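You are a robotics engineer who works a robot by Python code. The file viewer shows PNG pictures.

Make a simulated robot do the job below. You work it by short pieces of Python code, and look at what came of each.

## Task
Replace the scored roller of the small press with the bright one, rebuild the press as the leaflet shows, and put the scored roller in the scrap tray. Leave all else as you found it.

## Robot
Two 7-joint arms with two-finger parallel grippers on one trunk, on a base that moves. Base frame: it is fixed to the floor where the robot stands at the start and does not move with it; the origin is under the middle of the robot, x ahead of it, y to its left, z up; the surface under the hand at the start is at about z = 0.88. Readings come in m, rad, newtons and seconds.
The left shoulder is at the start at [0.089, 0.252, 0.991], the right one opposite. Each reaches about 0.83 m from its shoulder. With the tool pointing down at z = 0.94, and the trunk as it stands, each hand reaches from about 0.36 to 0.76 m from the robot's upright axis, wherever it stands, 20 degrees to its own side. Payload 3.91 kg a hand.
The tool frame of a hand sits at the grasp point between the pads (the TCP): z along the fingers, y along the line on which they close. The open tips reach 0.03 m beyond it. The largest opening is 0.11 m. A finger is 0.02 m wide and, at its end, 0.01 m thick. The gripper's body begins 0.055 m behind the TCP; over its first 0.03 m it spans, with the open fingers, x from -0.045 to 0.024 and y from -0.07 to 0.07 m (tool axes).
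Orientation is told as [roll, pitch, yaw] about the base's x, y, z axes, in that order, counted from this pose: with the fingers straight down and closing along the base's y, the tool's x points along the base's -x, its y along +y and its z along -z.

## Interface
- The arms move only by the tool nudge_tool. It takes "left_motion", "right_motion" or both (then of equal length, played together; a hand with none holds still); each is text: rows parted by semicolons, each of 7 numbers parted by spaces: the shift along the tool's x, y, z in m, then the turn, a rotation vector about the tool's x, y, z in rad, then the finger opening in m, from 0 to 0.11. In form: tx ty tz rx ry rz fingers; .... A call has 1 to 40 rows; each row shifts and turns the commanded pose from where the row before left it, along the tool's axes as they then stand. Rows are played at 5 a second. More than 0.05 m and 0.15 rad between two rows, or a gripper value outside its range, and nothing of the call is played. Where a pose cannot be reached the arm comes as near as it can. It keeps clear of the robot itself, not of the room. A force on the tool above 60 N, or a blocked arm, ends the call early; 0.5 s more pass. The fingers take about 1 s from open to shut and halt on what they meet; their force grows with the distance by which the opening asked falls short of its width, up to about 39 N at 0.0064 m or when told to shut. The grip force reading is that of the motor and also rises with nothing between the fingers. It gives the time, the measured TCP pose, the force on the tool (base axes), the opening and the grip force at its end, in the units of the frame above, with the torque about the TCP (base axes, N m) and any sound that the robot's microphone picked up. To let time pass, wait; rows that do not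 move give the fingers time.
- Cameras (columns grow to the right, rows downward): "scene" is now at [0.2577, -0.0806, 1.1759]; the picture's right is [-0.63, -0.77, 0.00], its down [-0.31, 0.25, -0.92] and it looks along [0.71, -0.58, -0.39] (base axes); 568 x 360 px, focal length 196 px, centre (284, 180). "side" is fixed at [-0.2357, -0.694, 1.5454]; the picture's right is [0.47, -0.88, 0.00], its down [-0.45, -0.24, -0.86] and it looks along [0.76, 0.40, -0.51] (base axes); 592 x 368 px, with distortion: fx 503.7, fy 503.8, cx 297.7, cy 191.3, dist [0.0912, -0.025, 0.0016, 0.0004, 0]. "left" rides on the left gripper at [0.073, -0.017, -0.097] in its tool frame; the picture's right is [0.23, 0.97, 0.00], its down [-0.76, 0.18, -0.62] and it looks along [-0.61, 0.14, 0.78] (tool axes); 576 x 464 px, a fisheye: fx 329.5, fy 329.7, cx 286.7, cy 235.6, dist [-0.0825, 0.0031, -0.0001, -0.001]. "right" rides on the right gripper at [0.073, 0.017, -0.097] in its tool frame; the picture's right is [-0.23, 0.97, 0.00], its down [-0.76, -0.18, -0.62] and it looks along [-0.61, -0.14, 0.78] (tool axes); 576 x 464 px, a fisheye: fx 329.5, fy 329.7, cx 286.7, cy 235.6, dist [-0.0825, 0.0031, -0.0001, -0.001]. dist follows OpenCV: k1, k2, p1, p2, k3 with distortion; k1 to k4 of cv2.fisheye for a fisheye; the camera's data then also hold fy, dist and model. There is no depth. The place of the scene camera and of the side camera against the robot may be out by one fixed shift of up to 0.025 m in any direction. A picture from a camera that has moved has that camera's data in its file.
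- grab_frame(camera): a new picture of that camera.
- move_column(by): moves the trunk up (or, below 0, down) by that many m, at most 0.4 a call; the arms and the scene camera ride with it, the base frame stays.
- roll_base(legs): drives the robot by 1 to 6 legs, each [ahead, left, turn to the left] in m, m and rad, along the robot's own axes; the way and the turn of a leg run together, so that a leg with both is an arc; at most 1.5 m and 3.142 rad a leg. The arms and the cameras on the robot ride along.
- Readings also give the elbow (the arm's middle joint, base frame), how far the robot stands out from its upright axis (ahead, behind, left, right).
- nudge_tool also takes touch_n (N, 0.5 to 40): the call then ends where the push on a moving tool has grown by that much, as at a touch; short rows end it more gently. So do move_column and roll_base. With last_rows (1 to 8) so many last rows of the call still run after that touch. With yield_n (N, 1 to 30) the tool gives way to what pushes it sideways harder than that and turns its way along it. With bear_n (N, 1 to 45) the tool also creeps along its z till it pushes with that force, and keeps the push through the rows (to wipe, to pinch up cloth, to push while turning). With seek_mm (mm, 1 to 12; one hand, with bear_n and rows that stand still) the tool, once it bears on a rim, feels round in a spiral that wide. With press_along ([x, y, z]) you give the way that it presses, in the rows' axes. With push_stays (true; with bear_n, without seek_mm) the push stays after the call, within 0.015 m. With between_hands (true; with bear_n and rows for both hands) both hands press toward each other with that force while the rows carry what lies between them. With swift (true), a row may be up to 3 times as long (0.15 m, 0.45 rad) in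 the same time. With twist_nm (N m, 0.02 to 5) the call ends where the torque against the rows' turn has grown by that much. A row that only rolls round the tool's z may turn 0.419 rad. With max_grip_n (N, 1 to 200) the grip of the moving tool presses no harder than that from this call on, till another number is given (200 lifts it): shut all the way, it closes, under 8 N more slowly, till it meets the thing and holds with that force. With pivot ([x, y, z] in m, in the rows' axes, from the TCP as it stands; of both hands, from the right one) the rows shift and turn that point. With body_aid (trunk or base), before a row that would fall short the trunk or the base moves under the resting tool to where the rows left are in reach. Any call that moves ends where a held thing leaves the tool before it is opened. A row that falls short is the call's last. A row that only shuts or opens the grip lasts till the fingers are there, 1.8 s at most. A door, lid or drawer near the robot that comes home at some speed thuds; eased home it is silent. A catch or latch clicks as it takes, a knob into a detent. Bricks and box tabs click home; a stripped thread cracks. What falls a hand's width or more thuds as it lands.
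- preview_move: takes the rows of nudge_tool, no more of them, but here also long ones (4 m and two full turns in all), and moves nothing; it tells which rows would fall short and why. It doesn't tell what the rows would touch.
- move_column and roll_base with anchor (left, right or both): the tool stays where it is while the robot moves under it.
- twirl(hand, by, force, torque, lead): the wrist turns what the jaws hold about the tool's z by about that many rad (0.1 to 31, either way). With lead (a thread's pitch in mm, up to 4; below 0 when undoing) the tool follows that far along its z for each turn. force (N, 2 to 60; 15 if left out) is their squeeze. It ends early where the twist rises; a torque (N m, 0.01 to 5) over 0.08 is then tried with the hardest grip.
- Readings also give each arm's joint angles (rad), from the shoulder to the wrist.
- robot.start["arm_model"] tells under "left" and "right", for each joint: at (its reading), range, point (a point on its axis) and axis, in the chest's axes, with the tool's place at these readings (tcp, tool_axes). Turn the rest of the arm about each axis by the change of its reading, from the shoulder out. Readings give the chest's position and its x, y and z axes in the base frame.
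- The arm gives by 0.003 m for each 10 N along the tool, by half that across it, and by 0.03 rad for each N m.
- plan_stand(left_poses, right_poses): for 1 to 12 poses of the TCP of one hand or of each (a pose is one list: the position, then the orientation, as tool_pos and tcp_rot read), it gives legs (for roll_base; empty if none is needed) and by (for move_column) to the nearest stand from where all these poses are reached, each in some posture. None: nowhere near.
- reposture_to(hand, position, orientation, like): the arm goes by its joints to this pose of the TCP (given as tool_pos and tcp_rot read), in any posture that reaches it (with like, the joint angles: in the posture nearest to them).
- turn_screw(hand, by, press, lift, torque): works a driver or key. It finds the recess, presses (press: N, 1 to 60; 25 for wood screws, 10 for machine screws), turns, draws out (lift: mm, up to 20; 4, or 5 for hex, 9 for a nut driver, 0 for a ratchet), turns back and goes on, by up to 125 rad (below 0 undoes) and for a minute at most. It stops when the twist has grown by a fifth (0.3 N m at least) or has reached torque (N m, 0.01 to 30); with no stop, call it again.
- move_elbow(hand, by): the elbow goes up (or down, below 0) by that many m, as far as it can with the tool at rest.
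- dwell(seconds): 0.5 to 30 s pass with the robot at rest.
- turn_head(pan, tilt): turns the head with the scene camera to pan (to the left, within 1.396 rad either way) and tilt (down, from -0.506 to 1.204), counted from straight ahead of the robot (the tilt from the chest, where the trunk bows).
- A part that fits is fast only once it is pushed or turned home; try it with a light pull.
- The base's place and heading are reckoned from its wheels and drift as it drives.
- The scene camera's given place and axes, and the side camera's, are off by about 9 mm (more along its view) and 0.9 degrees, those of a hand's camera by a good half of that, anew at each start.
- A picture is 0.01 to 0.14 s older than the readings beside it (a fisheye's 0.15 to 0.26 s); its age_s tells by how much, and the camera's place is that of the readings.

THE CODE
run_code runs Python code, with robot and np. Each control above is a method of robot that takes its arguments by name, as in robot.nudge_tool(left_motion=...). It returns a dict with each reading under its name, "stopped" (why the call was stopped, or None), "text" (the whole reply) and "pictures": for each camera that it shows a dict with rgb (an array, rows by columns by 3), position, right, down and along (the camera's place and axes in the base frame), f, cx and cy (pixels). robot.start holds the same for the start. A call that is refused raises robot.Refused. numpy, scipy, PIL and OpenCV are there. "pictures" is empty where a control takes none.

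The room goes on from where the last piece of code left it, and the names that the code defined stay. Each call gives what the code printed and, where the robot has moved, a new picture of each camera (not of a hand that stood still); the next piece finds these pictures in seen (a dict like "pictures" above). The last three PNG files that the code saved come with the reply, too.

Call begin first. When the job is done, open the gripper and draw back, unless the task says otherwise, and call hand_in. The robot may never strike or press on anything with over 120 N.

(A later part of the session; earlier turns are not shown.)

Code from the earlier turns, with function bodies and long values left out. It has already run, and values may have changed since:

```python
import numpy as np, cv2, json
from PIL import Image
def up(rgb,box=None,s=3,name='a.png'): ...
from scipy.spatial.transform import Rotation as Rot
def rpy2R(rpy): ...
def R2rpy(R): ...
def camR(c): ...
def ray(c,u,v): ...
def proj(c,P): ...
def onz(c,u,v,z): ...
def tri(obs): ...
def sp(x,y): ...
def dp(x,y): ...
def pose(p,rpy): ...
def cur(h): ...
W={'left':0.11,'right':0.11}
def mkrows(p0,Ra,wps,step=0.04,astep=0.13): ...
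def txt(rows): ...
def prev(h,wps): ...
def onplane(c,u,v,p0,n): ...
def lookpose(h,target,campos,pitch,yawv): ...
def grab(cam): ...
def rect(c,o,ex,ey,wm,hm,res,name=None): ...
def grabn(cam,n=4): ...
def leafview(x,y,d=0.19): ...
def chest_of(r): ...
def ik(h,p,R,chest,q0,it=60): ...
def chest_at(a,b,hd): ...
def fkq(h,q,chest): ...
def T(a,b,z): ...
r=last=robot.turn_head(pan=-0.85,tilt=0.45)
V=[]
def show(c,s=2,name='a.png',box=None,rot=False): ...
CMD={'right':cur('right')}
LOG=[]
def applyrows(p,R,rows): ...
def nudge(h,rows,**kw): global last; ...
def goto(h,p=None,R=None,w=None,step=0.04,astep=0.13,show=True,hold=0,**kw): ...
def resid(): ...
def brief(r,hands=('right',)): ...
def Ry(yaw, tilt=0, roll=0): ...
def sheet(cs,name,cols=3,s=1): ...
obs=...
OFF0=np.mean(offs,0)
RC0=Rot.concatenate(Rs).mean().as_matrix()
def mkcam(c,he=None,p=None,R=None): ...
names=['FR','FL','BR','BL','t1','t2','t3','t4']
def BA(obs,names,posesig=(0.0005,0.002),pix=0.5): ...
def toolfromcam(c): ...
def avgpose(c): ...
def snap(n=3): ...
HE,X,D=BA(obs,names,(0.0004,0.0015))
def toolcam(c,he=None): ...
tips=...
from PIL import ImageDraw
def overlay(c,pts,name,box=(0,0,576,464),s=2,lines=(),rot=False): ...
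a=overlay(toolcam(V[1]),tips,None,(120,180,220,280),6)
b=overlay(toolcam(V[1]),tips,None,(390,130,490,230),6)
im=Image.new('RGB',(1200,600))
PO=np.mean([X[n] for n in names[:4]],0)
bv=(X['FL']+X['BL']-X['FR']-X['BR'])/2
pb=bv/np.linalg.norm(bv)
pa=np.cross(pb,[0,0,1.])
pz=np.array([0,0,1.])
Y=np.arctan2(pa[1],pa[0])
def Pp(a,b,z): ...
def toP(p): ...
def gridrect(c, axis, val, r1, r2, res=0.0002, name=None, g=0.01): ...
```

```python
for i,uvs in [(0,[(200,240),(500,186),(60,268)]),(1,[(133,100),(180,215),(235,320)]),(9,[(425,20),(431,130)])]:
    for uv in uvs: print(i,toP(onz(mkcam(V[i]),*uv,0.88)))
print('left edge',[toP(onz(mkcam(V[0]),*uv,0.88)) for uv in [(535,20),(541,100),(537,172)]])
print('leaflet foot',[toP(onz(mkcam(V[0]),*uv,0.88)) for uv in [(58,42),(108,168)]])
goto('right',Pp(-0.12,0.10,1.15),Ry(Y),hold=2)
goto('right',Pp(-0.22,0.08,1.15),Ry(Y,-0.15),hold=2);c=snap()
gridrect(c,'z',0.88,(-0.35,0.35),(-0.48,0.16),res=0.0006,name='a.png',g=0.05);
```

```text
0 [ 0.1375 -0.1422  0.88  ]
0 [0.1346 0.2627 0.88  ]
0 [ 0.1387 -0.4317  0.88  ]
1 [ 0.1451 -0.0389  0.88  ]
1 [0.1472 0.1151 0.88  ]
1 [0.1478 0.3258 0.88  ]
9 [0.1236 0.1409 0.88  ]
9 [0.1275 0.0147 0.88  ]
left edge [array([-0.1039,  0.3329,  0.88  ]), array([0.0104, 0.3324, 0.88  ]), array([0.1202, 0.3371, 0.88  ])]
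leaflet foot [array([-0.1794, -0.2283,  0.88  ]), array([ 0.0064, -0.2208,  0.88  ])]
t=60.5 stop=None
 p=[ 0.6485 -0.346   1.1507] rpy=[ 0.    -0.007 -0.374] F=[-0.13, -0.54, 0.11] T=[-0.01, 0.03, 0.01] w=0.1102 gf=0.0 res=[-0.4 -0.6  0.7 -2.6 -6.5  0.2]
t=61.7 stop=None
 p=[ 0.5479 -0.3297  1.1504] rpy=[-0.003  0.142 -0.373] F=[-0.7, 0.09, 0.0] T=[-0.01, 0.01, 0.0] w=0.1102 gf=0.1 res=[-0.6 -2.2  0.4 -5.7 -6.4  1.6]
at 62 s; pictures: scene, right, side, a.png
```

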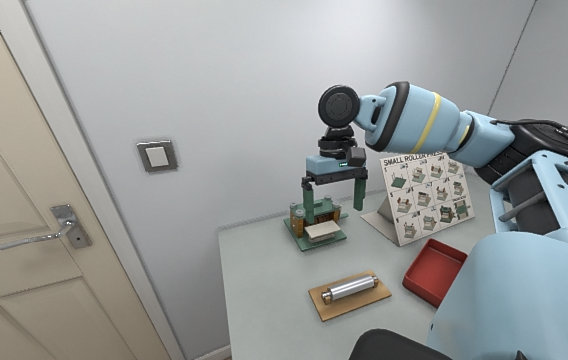

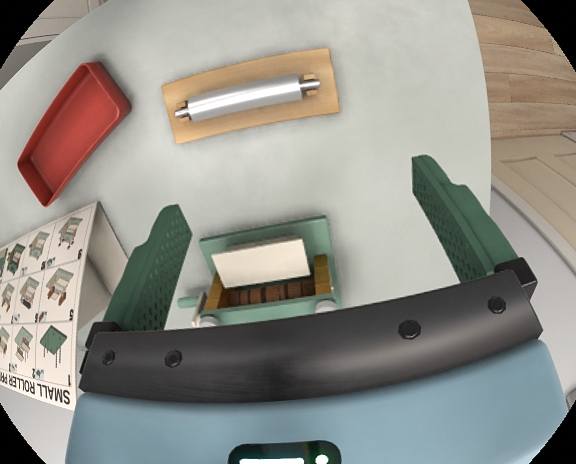

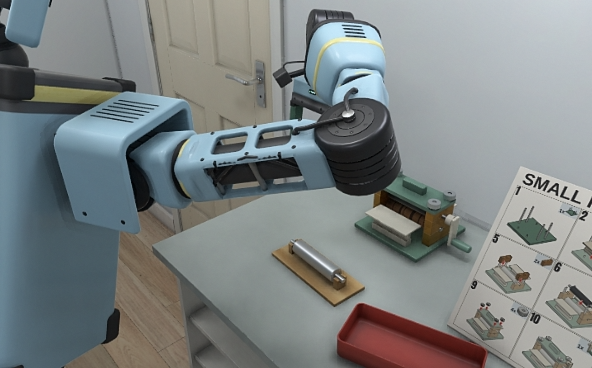

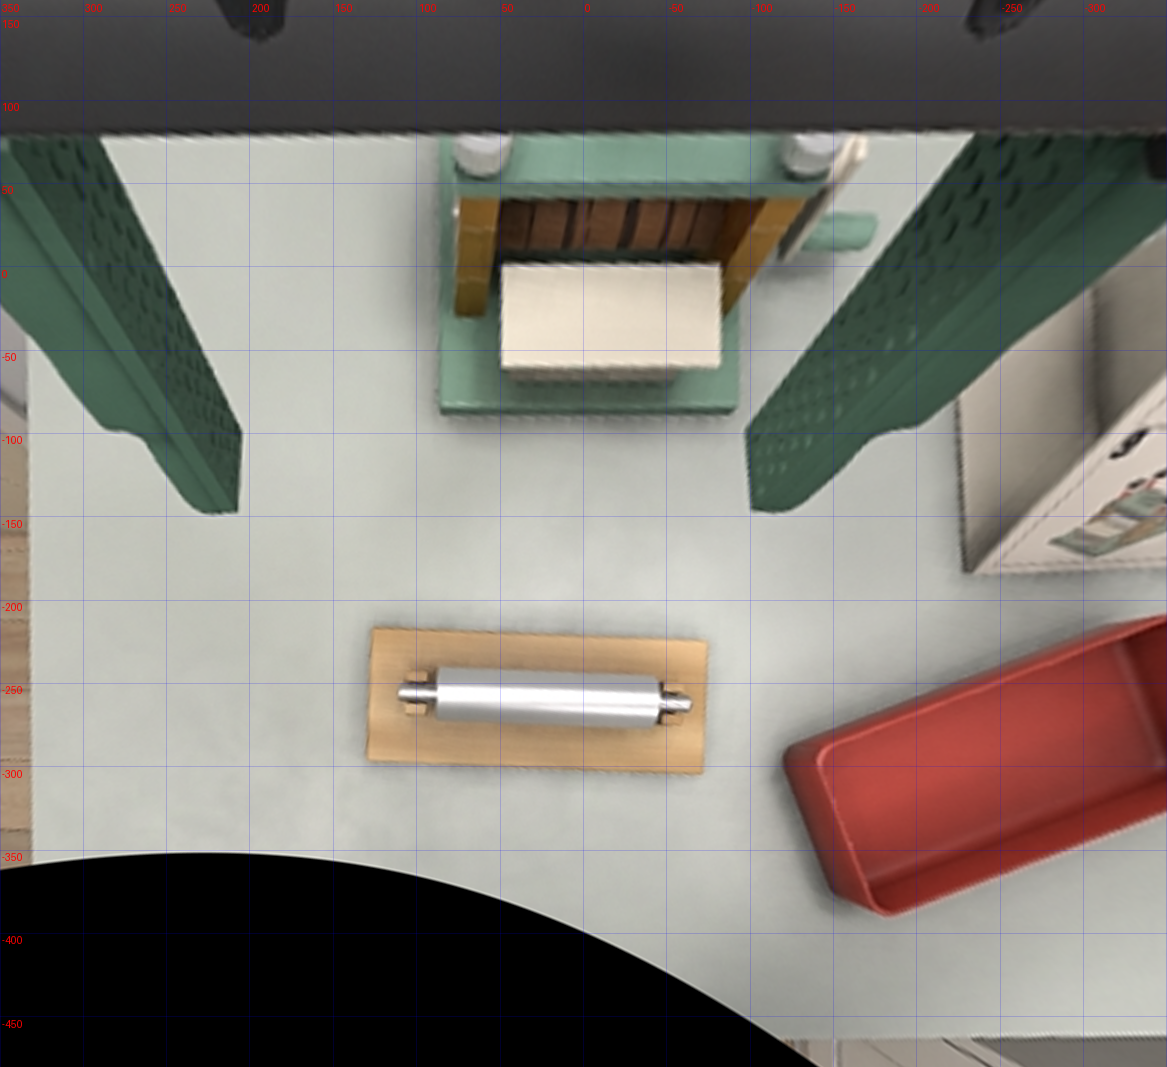

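```python
YA=Y+np.pi/2
# re-centre the tracked command on the mean of the logged readings
dRs=Rot.concatenate([Rot.from_matrix(m[1]@c_[1].T) for c_,m in LOG]).mean();print(dRs.as_rotvec())
dps=np.mean([m[0]-c_[0] for c_,m in LOG],0);print(dps,len(LOG))
CMD['right']=(CMD['right'][0]+dps,dRs.as_matrix()@CMD['right'][1]);LOG.clear()
goto('right',Pp(-0.14,0.2,1.05),Ry(YA),w=0.0,hold=2)
goto('right',Pp(-0.14,0.2,0.93),hold=2)
goto('right',Pp(-0.14,0.2,0.90),step=0.001,touch_n=3)
print(last['text'])
```

```text
[-0.0014 -0.0037  0.0007]
[ 0.0003 -0.0008  0.0013] 10
t=65.0 stop=None
 p=[ 0.6655 -0.2463  1.0494] rpy=[0.    0.    1.198] F=[0.22, -0.02, 0.04] T=[0.01, 0.01, 0.03] w=0.0 gf=30.2 res=[-1.3 -1.3 -0.6  0.   0.   1.4]
t=66.4 stop=None
 p=[ 0.6654 -0.2455  0.9287] rpy=[0.    0.001 1.198] F=[0.62, 0.23, -0.64] T=[0.0, -0.02, -0.03] w=0.0 gf=30.4 res=[-1.4 -0.5 -1.3 -0.9  0.4  1.4]
t=71.4 stop=stopped in row 23 (right hand): the force on the tool changed by as much as was asked; the commanded pose now lies on the row's line, as far along as the tool got
 p=[ 0.6674 -0.2456  0.9107] rpy=[0.    0.001 1.198] F=[-0.3, 0.1, 0.3] T=[0.01, 0.0, -0.01] w=0.0 gf=30.0 res=[0. 0. 0. 0. 0. 0.]
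 EXTRA: stopped in row 23 (right hand): the force on the tool changed by as much as was asked; the commanded pose now lies on the row's line, as far along as the tool got
clock: 71.4
left_tool_pos: [0.4175, 0.4579, 1.082]
left_tcp_rot: [-0.005, 0.004, 0.131]
left_ft_force: [1.1, -0.2, 0.0]
left_torque: [0.02, -0.02, 0.02]
left_gripper_width: 0.1099
left_grip_force: 0.1
left_joint angles: [1.939, 1.508, -1.227, 2.403, 1.829, -1.794, 0.925]
left_elbow: [0.1887, 0.652, 1.1951]
right_tool_pos: [0.6674, -0.2456, 0.9107]
right_tcp_rot: [0.0, 0.001, 1.198]
right_ft_force: [-0.3, 0.1, 0.3]
right_torque: [0.01, 0.0, -0.01]
right_gripper_width: 0.0
right_grip_force: 30.0
right_joint angles: [-0.646, 2.201, 0.545, 1.869, 1.747, -0.955, -0.358]
right_elbow: [0.473, -0.4148, 1.2719]
right joints allow a turn about the tool's z of: [3.491, -2.618]
trunk travel left (down, up): [-0.444, 0.07]
robot x, y, heading: [0.1719, 0.0608, 0.133]
stands out: [0.514, 0.28, 0.651, 0.593]
chest position: [0.1992, 0.0648, 1.1931]
chest axes: [[0.9225, 0.1227, -0.3659], [-0.1319, 0.9913, 0.0], [0.3627, 0.0483, 0.9307]]
head pan, tilt: [-0.85, 0.45]
stops so far: 1
stopped in row 23 (right hand): the force on the tool changed by as much as was asked; the commanded pose now lies on the row's line, as far along as the tool got
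at 71 s; pictures: scene, right, side
```

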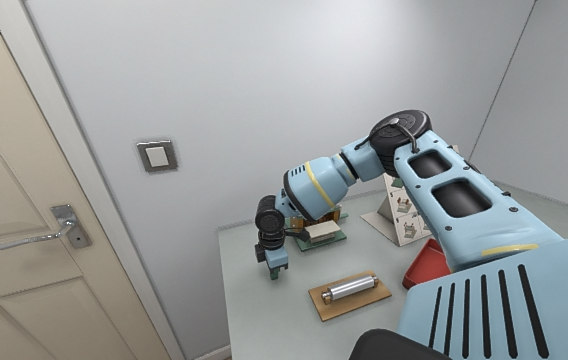

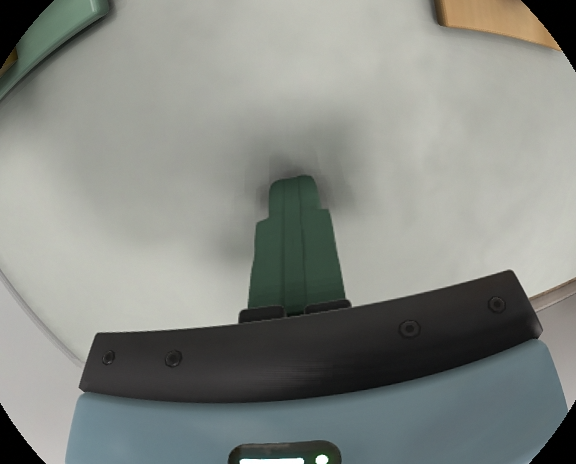

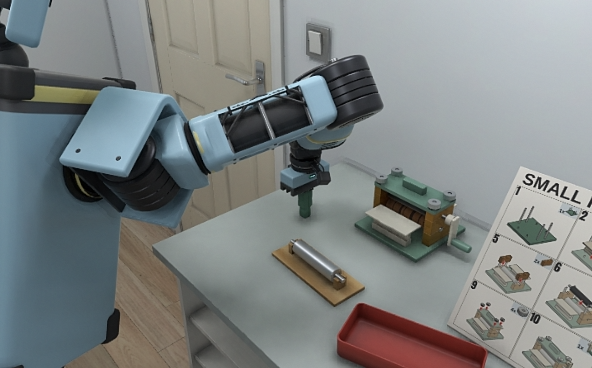

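```python
def est():
    c=grab('right');c['mp'],c['mR']=cur('right');return avgpose(c)
def servo(p,R,n=2,tol=0.0005,gain=0.8,w=None):
    # go to the pose, then trim by the averaged readings
    goto('right',p,R,w=w,hold=2,show=False)
    for i in range(n):
        pe,Re=est();e=p-pe;er=Rot.from_matrix(R@Re.T).as_rotvec()
        if np.linalg.norm(e)<tol and np.linalg.norm(er)<0.004:break
        pc,Rc=CMD['right'];dR=Rot.from_rotvec(er*gain).as_matrix()
        goto('right',pc+gain*e,dR@Rc,hold=2,show=False)
        CMD['right']=(p.copy(),R.copy())
    pe,Re=est();print('servo err mm (a,b,z)',np.round((toP(pe)-toP(p))*1000,1),np.round(Rot.from_matrix(Re@R.T).as_rotvec()*1000,1))
NUT={'FL':(-0.026,0.07),'FR':(-0.026,-0.07),'BL':(0.026,0.07),'BR':(0.026,-0.07)}
goto('right',Pp(-0.14,0.2,1.06),w=0.042,show=False)
goto('right',Pp(*NUT['FL'],1.06),Ry(Y),show=False)
servo(Pp(*NUT['FL'],1.032),Ry(Y))
c=snap()
def circ(a,b,z,r): return [Pp(a+r*np.cos(t),b+r*np.sin(t),z) for t in np.linspace(0,2*np.pi,25)]
overlay(c,[],'a.png',(176,70,426,290),5,lines=[circ(*NUT['FL'],0.996,0.013),circ(*NUT['FL'],0.996,0.0045)]);
```

```text
servo err mm (a,b,z) [0.3 0.1 0.4] [4.7 4.8 1.2]
at 78 s; pictures: scene, right, side, a.png
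```

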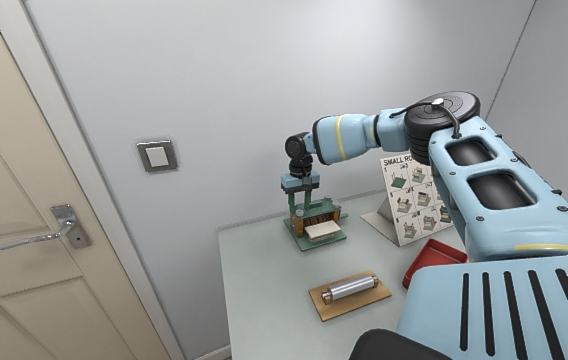

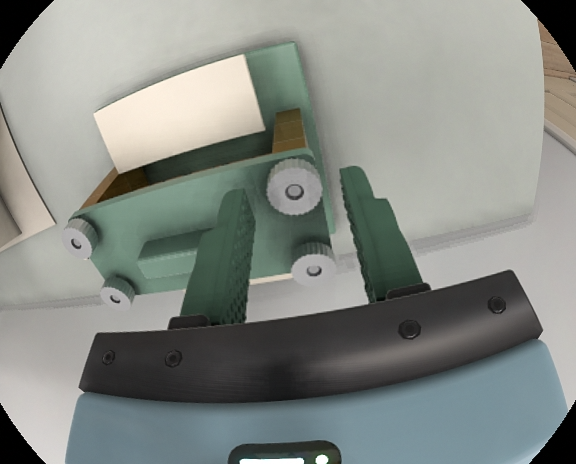

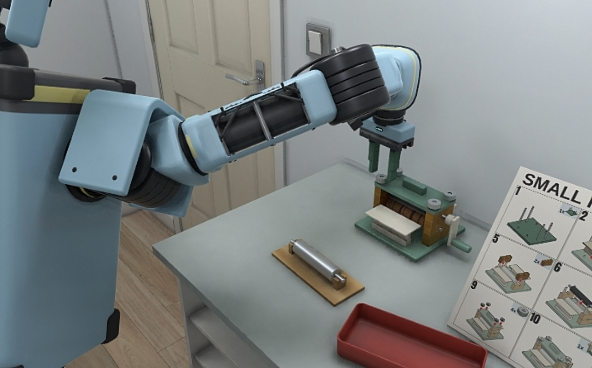

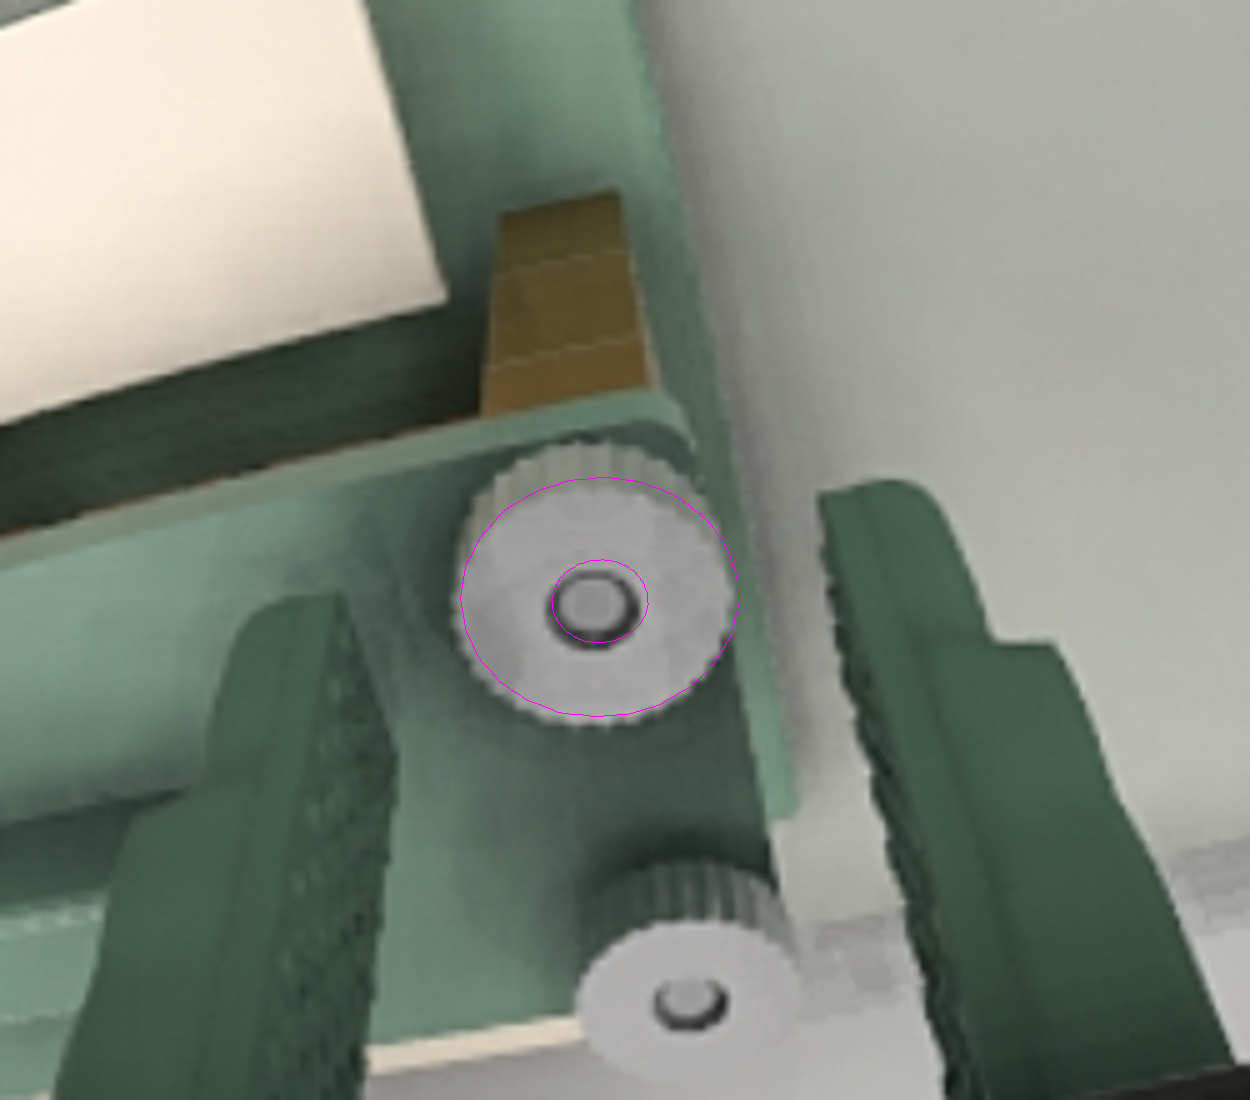

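```python
goto('right',Pp(NUT['FL'][0]+0.0003,NUT['FL'][1]-0.0004,1.016),step=0.008,hold=2)
r=nudge('right',[[0,0,0,0,0,0,0.0]],max_grip_n=30);brief(r)
r=nudge('right',[[0,0,0,0,0,0,0.0]]*3);brief(r);snap()
for i in range(5):
    r=nudge('right',[[0,0,0,0,0,-0.03,0.0]]*2+[[0,0,0,0,0,0,0.0]]*2);brief(r)
c=snap()
sheet(V[-2:],'a.png',2)
```

```text
t=79.2 stop=None
 p=[ 0.7251 -0.4079  1.0164] rpy=[ 0.003  0.007 -0.374] F=[-0.14, 0.23, -0.17] T=[0.01, -0.02, -0.02] w=0.042 gf=0.1 res=[-0.4  0.3  0.4  5.4  5.4  0.2]
t=80.4 stop=None
 p=[ 0.7253 -0.4075  1.0163] rpy=[ 0.005  0.007 -0.374] F=[-0.3, 0.62, -0.13] T=[0.04, -0.02, -0.01] w=0.0248 gf=26.8 res=[-0.2  0.7  0.3  7.2  4.7  0.2]
t=81.1 stop=None
 p=[ 0.7253 -0.4075  1.0163] rpy=[ 0.005  0.007 -0.374] F=[-2.33, 2.6, -0.25] T=[0.04, -0.06, 0.0] w=0.0248 gf=27.0 res=[-0.2  0.7  0.3  7.2  4.7  0.2]
t=82.0 stop=None
 p=[ 0.7253 -0.4074  1.0163] rpy=[ 0.002  0.008 -0.323] F=[-2.43, 1.81, -0.37] T=[-0.01, 0.0, -0.07] w=0.0248 gf=26.7 res=[-0.2  0.8  0.3  4.4  7.  -8.8]
t=82.9 stop=None
 p=[ 0.7253 -0.4074  1.0163] rpy=[ 0.     0.008 -0.258] F=[-0.35, 0.32, -0.18] T=[0.0, 0.0, -0.04] w=0.0248 gf=26.9 res=[-0.2  0.8  0.3  2.   7.7 -3.8]
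t=83.8 stop=None
 p=[ 0.7253 -0.4074  1.0164] rpy=[ 0.002  0.008 -0.199] F=[-2.19, 1.73, 0.01] T=[0.03, -0.02, -0.07] w=0.0248 gf=26.7 res=[-0.2  0.8  0.4  3.5  7.5 -4.8]
t=84.7 stop=None
 p=[ 0.7251 -0.4071  1.0166] rpy=[ 0.002  0.005 -0.138] F=[-2.44, 1.16, -0.31] T=[-0.01, -0.05, -0.1] w=0.0248 gf=27.8 res=[-0.4  1.1  0.6  2.7  4.7 -3.8]
t=85.6 stop=None
 p=[ 0.7251 -0.4071  1.0166] rpy=[ 0.     0.006 -0.076] F=[-2.6, 1.81, 0.24] T=[-0.05, -0.03, -0.04] w=0.0248 gf=26.4 res=[-0.4  1.1  0.6  0.5  6.  -1.8]
at 86 s; pictures: scene, right, side, a.png
```

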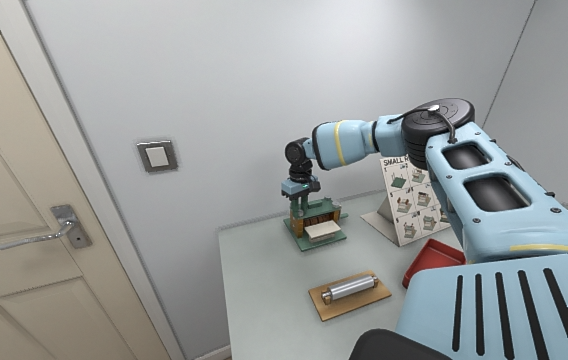

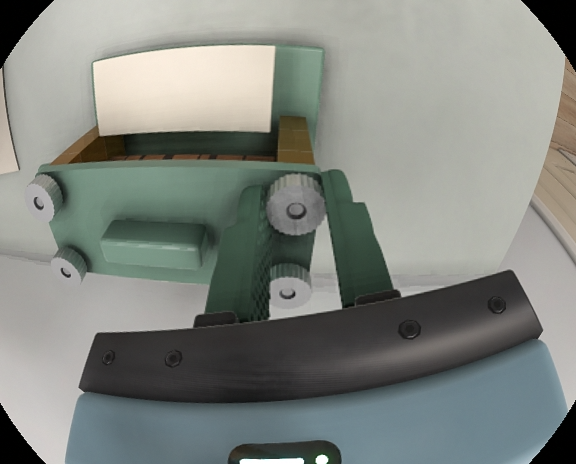

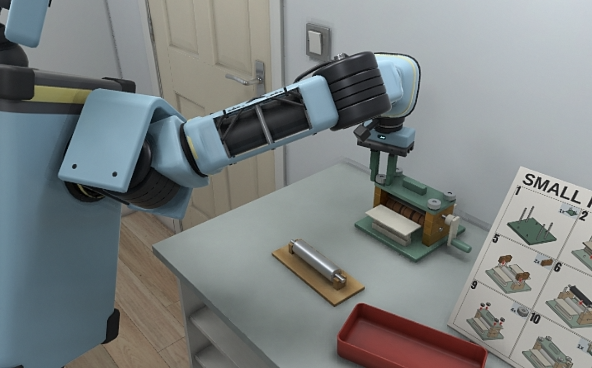

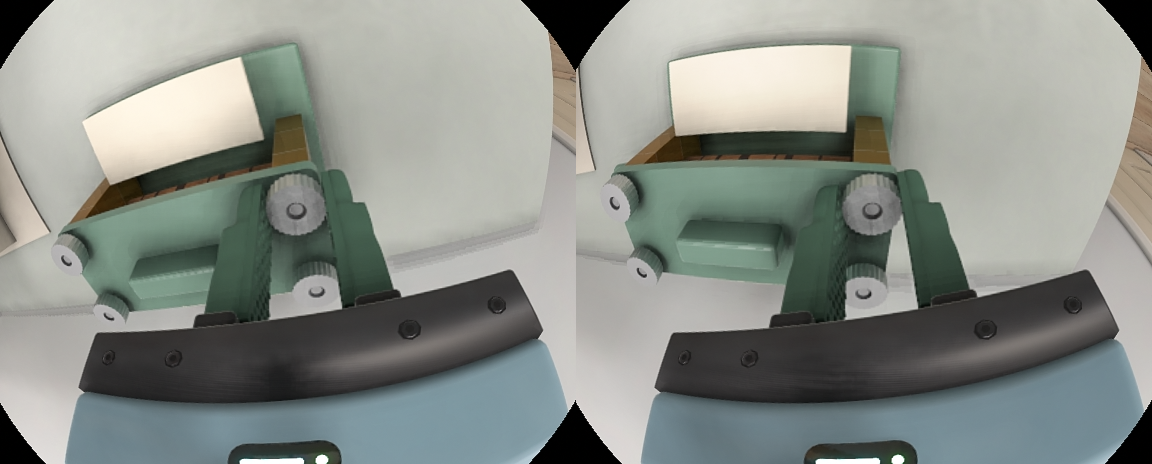

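```python
def twirl(by,**kw):
    global last
    r=last=robot.twirl(hand='right',by=by,**kw);CMD['right']=est();LOG.clear();W['right']=r['right_gripper_width'];brief(r);return r
r=twirl(-6.28,force=20,lead=-1.25)
c=snap()
overlay(c,[],'a.png',(176,70,426,290),5,lines=[circ(*NUT['FL'],0.996,0.013),circ(*NUT['FL'],0.996,0.0045)]);
```

```text
t=117.8 stop=None
 p=[ 0.7254 -0.4076  1.0171] rpy=[ 0.002  0.001 -0.085] F=[0.07, 0.21, -0.03] T=[0.0, 0.02, -0.01] w=0.0391 gf=0.0 res=[ 0.5  0.4 -0.2 -0.7 -0.2 -0.6]
 EXTRA: fingers rolled: -6.283 | strokes: 4
at 118 s; pictures: scene, right, side, a.png
```

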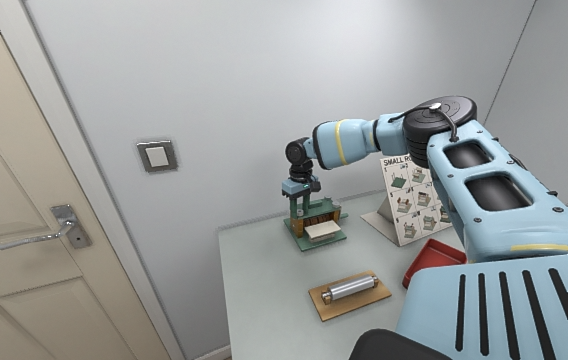

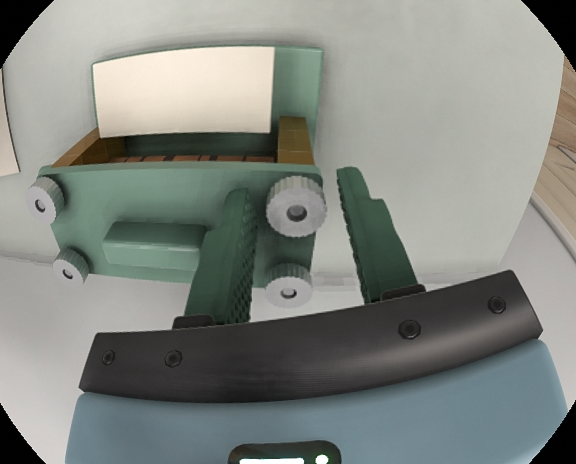

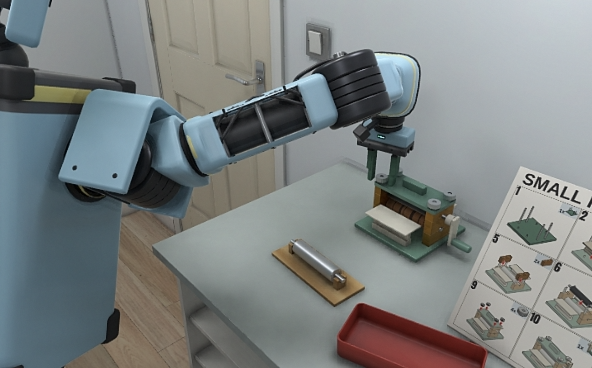

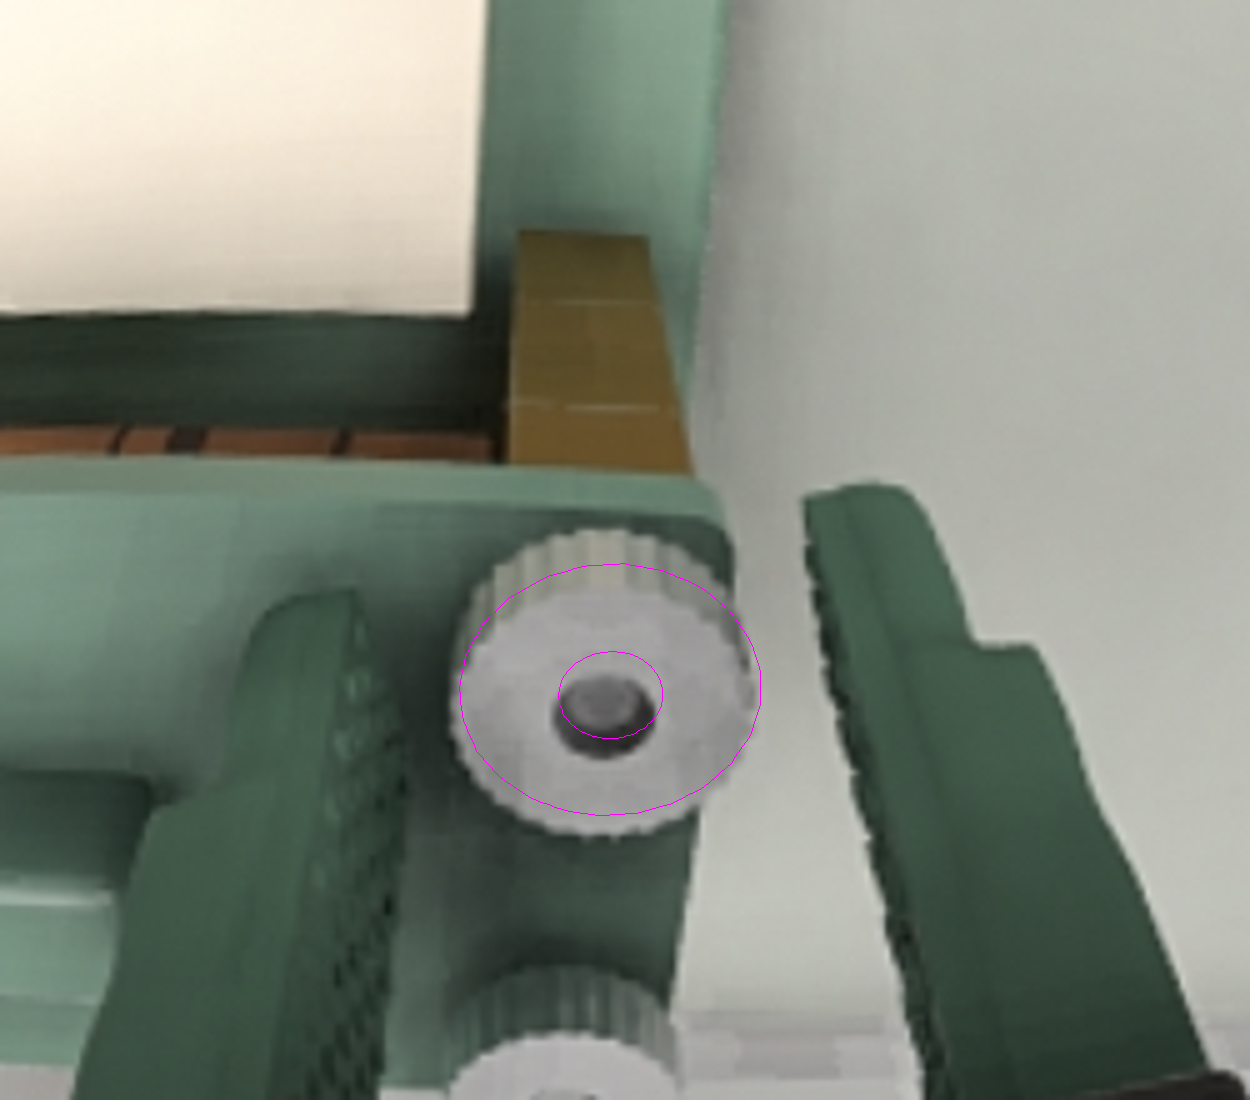

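```python
def circfit(c,a,b,z,r,search=0.004,sign=1,arc=(0,2*np.pi),dr=0.0004):
    # centre of a horizontal circle of radius r whose outside is brighter (sign=1)
    g=cv2.GaussianBlur(c['rgb'].astype(np.float32).mean(2),(0,0),0.6)
    t=np.linspace(*arc,60);U=np.cos(t)[:,None]*pa+np.sin(t)[:,None]*pb
    s=np.arange(-search,search+1e-9,0.0001);A,B=np.meshgrid(s+a,s+b,indexing='ij')
    Cn=PO+A[...,None]*pa+B[...,None]*pb+z*pz
    def samp(rr):
        uv=proj(c,Cn.reshape(-1,1,3)+rr*U[None]).astype(np.float32);return cv2.remap(g,uv[...,0],uv[...,1],cv2.INTER_LINEAR)
    d=(samp(r+dr)-samp(r-dr));sc=(np.abs(d) if sign==0 else sign*d);sc=np.sign(sc)*np.sqrt(np.abs(sc));sc=sc.mean(1)
    k=sc.argmax();return np.array([A.ravel()[k],B.ravel()[k]]),sc[k]
for i in (-4,-3,-2,-1):
    c=mkcam(V[i]);o=[circfit(c,*NUT[n],0.996,0.0045) for n in ('FL','BL')];print(i,o,toP(c['position']))
```

```text
-4 [(array([-0.0252,  0.0691]), np.float32(7.283477)), (array([0.0272, 0.0692]), np.float32(5.9842553))] [-0.1022  0.0824  1.1292]
-3 [(array([-0.0257,  0.0699]), np.float32(6.3535337)), (array([0.0264, 0.0699]), np.float32(5.8337493))] [-0.1024  0.0827  1.1128]
-2 [(array([-0.0249,  0.0702]), np.float32(6.2999415)), (array([0.0278, 0.0701]), np.float32(5.946523))] [-0.1028  0.0603  1.1136]
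-1 [(array([-0.0238,  0.0696]), np.float32(7.2973485)), (array([0.0279, 0.0695]), np.float32(6.0647936))] [-0.1037  0.0595  1.1137]
at 118 s; pictures: none, as the robot has not moved
```

```python
goto('right',Pp(NUT['FL'][0],NUT['FL'][1],1.0172),Ry(Y),hold=2)
r=twirl(-31,force=20,lead=-1.5)
c=snap();o=[circfit(c,NUT[n][0]+d,NUT[n][1],0.996,0.0045) for n,d in (('FL',0.006),('BL',0))];print(o,toP(c['position']))
overlay(c,[],'a.png',(176,70,426,290),4,lines=[circ(*NUT['FL'],0.996+0.009,0.013),circ(*NUT['FL'],0.996+0.009,0.0045)]);
```

```text
t=118.9 stop=None
 p=[ 0.7249 -0.408   1.0174] rpy=[ 0.004  0.002 -0.371] F=[-0.08, -0.1, -0.12] T=[0.02, 0.01, -0.01] w=0.0391 gf=0.1 res=[-0.5 -0.3  0.2  4.5  0.4  3.2]
t=164.1 stop=it has come off its thread and is still held
 p=[ 0.7247 -0.4073  1.0261] rpy=[0.008 0.001 2.948] F=[1.0, -0.4, 0.2] T=[-0.07, -0.02, 0.02] w=0.0247 gf=18.5 res=[-0.1  0.2  0.3 -0.1  0.4  0.4]
 EXTRA: fingers rolled: -12.741 | strokes: 5
[(array([-0.0162,  0.0673]), np.float32(1.7632651)), (array([0.0251, 0.0696]), np.float32(11.133191))] [0.0513 0.0721 1.1223]
at 164 s; pictures: scene, right, side, a.png
```

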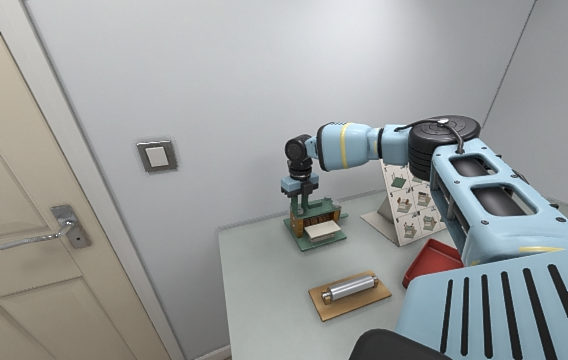

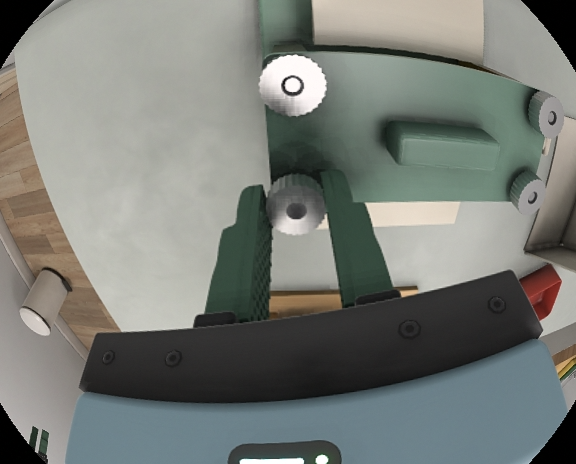

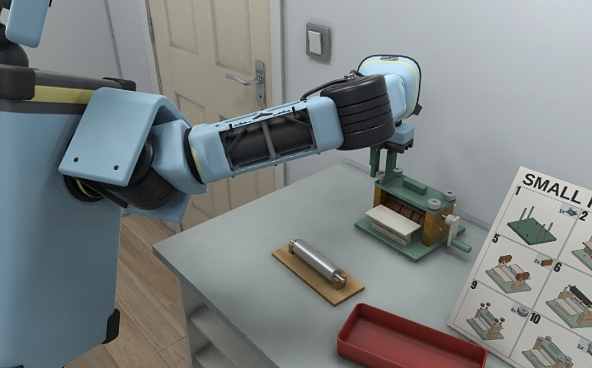

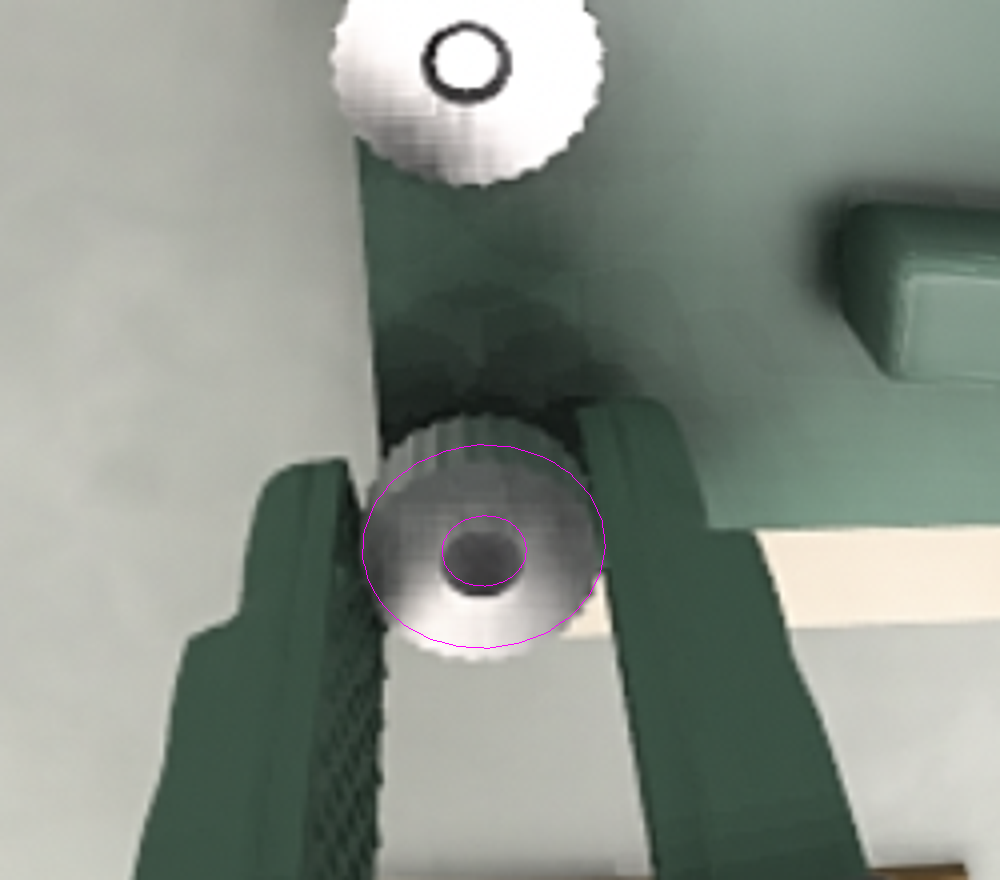

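```python
W['right']=0.0
def here():return toP(CMD['right'][0])
def gp(a=None,b=None,z=None,yaw=None,R=None,**kw):
    h=here();p=Pp(h[0] if a is None else a,h[1] if b is None else b,h[2] if z is None else z)
    if yaw is not None:R=Ry(yaw)
    kw.setdefault('show',False)
    return goto('right',p,R,**kw)
def st():
    r=last;F=np.array(r.get('right_mean force',r['right_ft_force']));Tq=np.array(r['right_torque']);p,R=cur('right')
    ex=[l for l in r['text'].split('\n') if any(k in l for k in('sound','heard','stopped','click','thud','short','left the','seek','felt'))and not l.startswith('trunk')]
    print(f"t={r['clock']} P={np.round(toP(p)*1000,1)} rpy={np.round(np.array(r['right_tcp_rot'])-[0,0,Y],3)} F(abz)={np.round([F@pa,F@pb,F[2]],1)} T={np.round([Tq@pa,Tq@pb,Tq[2]],2)} w={r['right_gripper_width']} gf={r['right_grip_force']}",*ex)
gp(z=1.035,step=0.003,hold=2,max_grip_n=20);st()
gp(z=1.065,hold=2);st();c=snap();show(c,3,'a.png',(126,20,466,300))
gp(yaw=Y+1.7);gp(yaw=Y);st()
NP={'FL':(-0.225,0.28),'FR':(-0.225,0.21),'BL':(-0.285,0.28),'BR':(-0.285,0.21)}
prev('right',[(Pp(*NP['FL'],1.06),Ry(Y)),(Pp(*NP['FL'],0.913),Ry(Y)),(Pp(*NP['BL'],0.913),Ry(Y)),(Pp(*NP['BR'],0.913),Ry(Y)),(Pp(*NP['BR'],1.05),Ry(Y))])
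```

```text
t=165.3 P=[ -27.1   70.4 1035.7] rpy=[0.007 0.001 3.322] F(abz)=[ 0.3 -0.1 -0.1] T=[ 0.    0.   -0.01] w=0.0247 gf=17.9
t=166.2 P=[ -27.3   70.5 1063.7] rpy=[0.007 0.    3.32 ] F(abz)=[-0.2 -0.  -0.2] T=[-0.01  0.01  0.03] w=0.0247 gf=17.8
t=172.3 P=[ -27.    70.4 1064.3] rpy=[-0.002  0.001 -0.002] F(abz)=[-0.5  0.  -1.2] T=[-0.    0.01 -0.01] w=0.0247 gf=18.7
every row is in reach
at 172 s; pictures: scene, right, side, a.png
```

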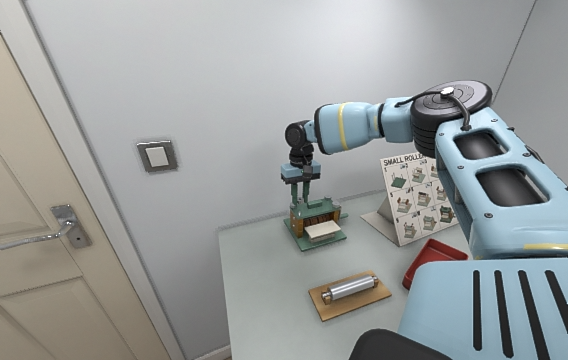

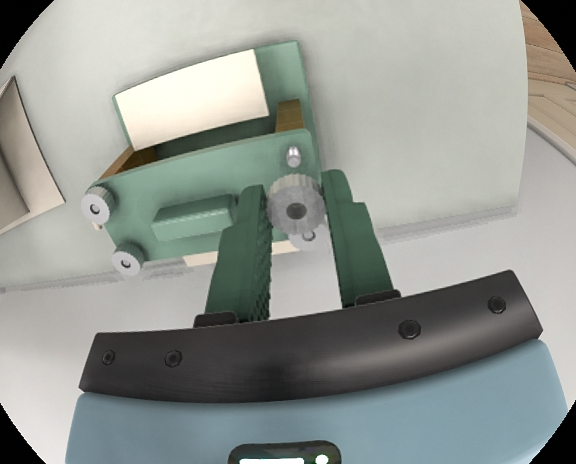

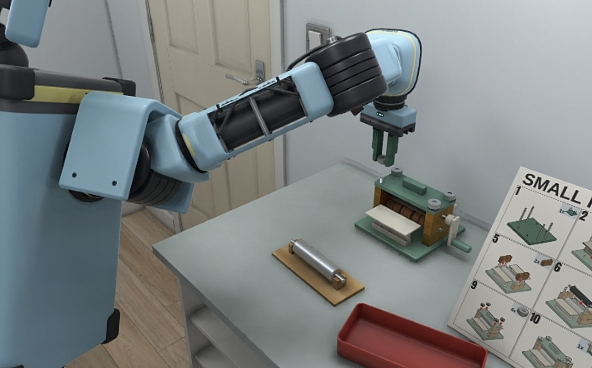

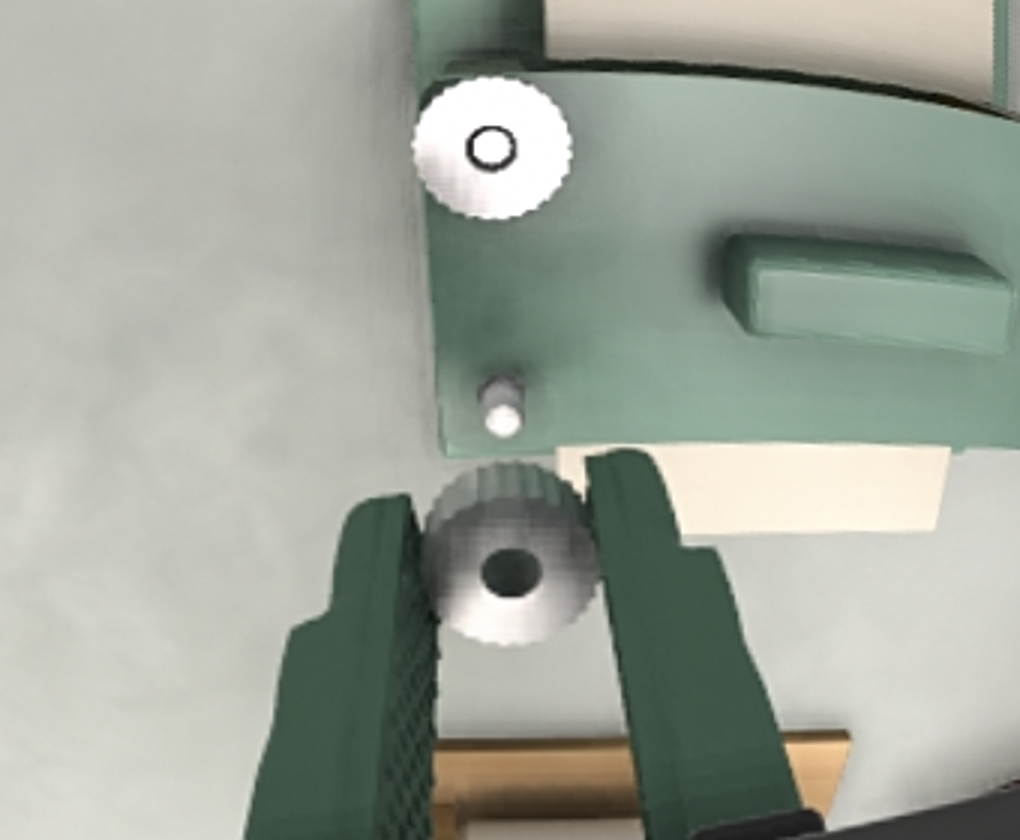

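```python
def nudge(h,rows,**kw):
    global last
    rows=[[round(float(x),6) for x in row] for row in rows]
    p0,R0_=CMD[h] if h in CMD else cur(h)
    r=robot.nudge_tool(**{h+'_motion':txt(rows)},**kw);last=r;W[h]=rows[-1][6]
    p1,R1=applyrows(p0,R0_,rows)
    norot=np.abs(np.array(rows)[:,3:6]).max()<1e-4
    if r['stopped'] and "row's line" in r['text'] and norot and np.linalg.norm(p1-p0)>1e-4 and 'last_rows' not in kw:
        u=(p1-p0)/np.linalg.norm(p1-p0);pe=est()[0] if h=='right' else cur(h)[0];CMD[h]=(p0+u*((pe-p0)@u),R0_)
    elif r['stopped'] or 'measured one' in r['text'] or any(k in kw for k in('bear_n','yield_n','seek_mm')):
        CMD[h]=est() if h=='right' else cur(h)
    else: CMD[h]=(p1,R1)
    return r
def grip(w,n=1,**kw):
    r=nudge('right',[[0,0,0,0,0,0,w]],**kw)
    if n: r=nudge('right',[[0,0,0,0,0,0,w]]*(n+1))
    return r
def setdown(a,b,zexp,wopen,yaw=None,zup=1.06,tn=2.0,R=None):
    if R is None: R=CMD['right'][1] if yaw is None else Ry(yaw)
    gp(a,b,zup,R=R);gp(z=zexp+0.03);servo(Pp(a,b,zexp+0.006),R,n=1)
    gp(z=zexp-0.005,step=0.0007,touch_n=tn);st()
    if not last['stopped']: print('NO TOUCH');return None
    pe=est();grip(wopen);return pe
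PARK={}
PARK['FL']=setdown(*NP['FL'],0.914,0.042,Y);print(toP(PARK['FL'][0]))
c=snap();gp(z=0.95,step=0.01);gp(z=1.06,hold=1);show(c,3,'a.png',(126,20,466,300))
```

```text
servo err mm (a,b,z) [-1.3 -1.3  0.6] [-0.4  3.   1.8]
t=180.4 P=[-224.1  279.8  910.4] rpy=[-0.001  0.003  0.001] F(abz)=[-0.3 -0.9  0.2] T=[ 0.01 -0.02 -0.01] w=0.0247 gf=18.1 stopped in row 15 (right hand): the force on the tool changed by as much as was asked; the commanded pose now lies on the row's line, as far along as the tool got
[-0.2241  0.2799  0.9106]
at 184 s; pictures: scene, right, side, a.png
```

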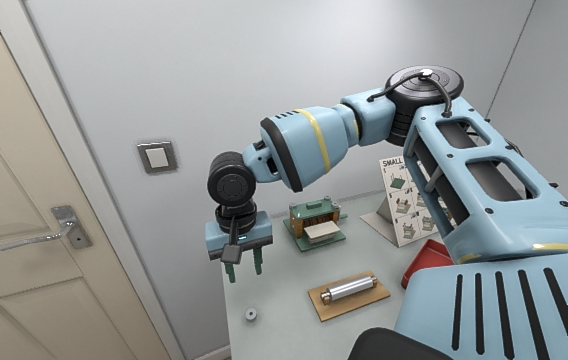

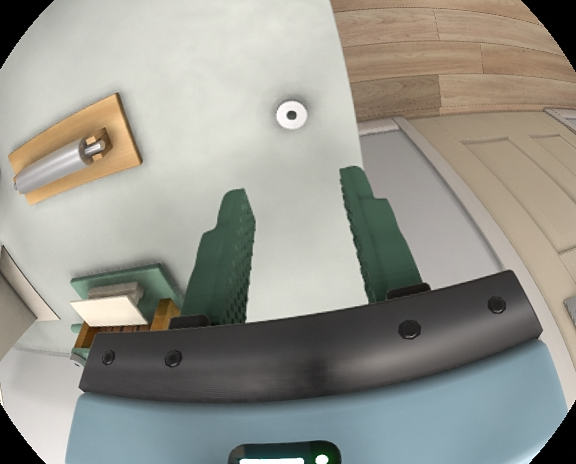

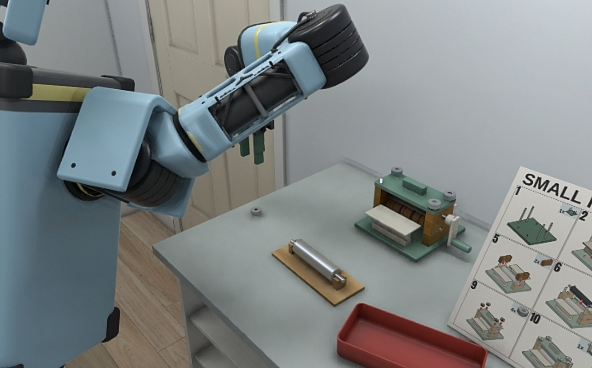

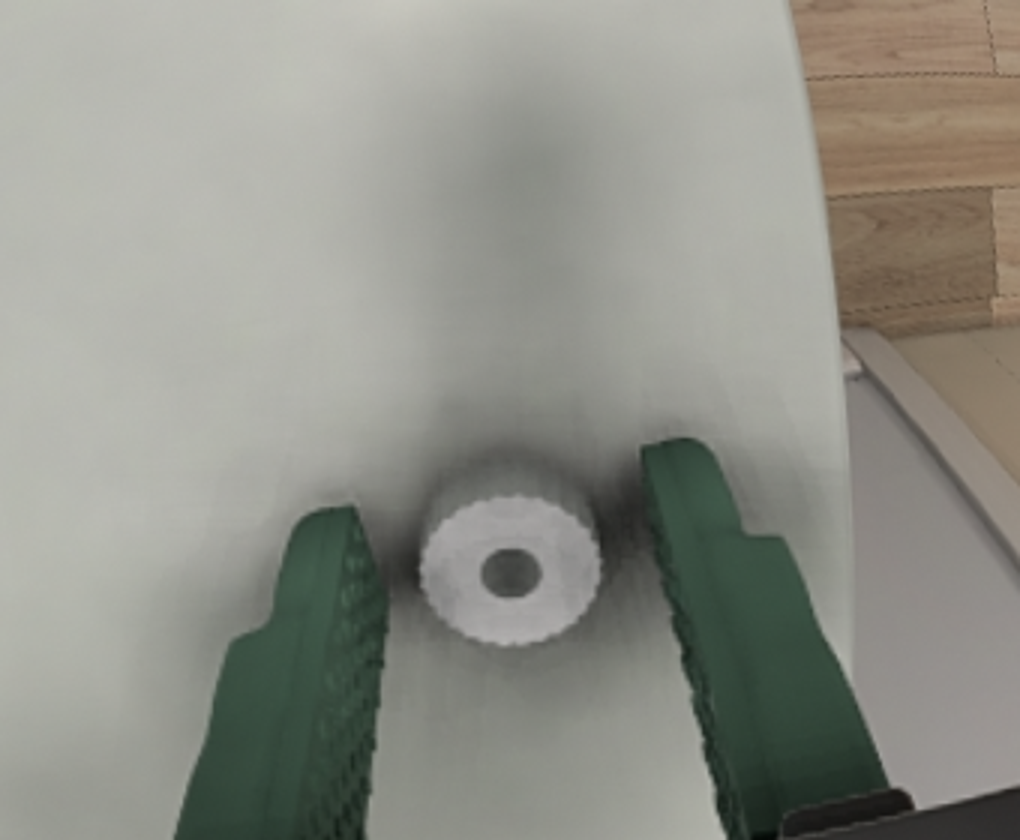

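```python
gp(-0.12,0.0,1.06,w=0.11)
Rv=Ry(Y,0.75)
campos=Pp(-0.19,-0.04,1.005)
p=campos-Rv@(OFF0+HE[:3]);print(toP(p),toP(p+Rv@[0,0,0.03]))
```

```text
[-0.068  -0.0527  0.9872] [-0.0475 -0.0527  0.9652]
at 186 s; pictures: scene, right, side
```

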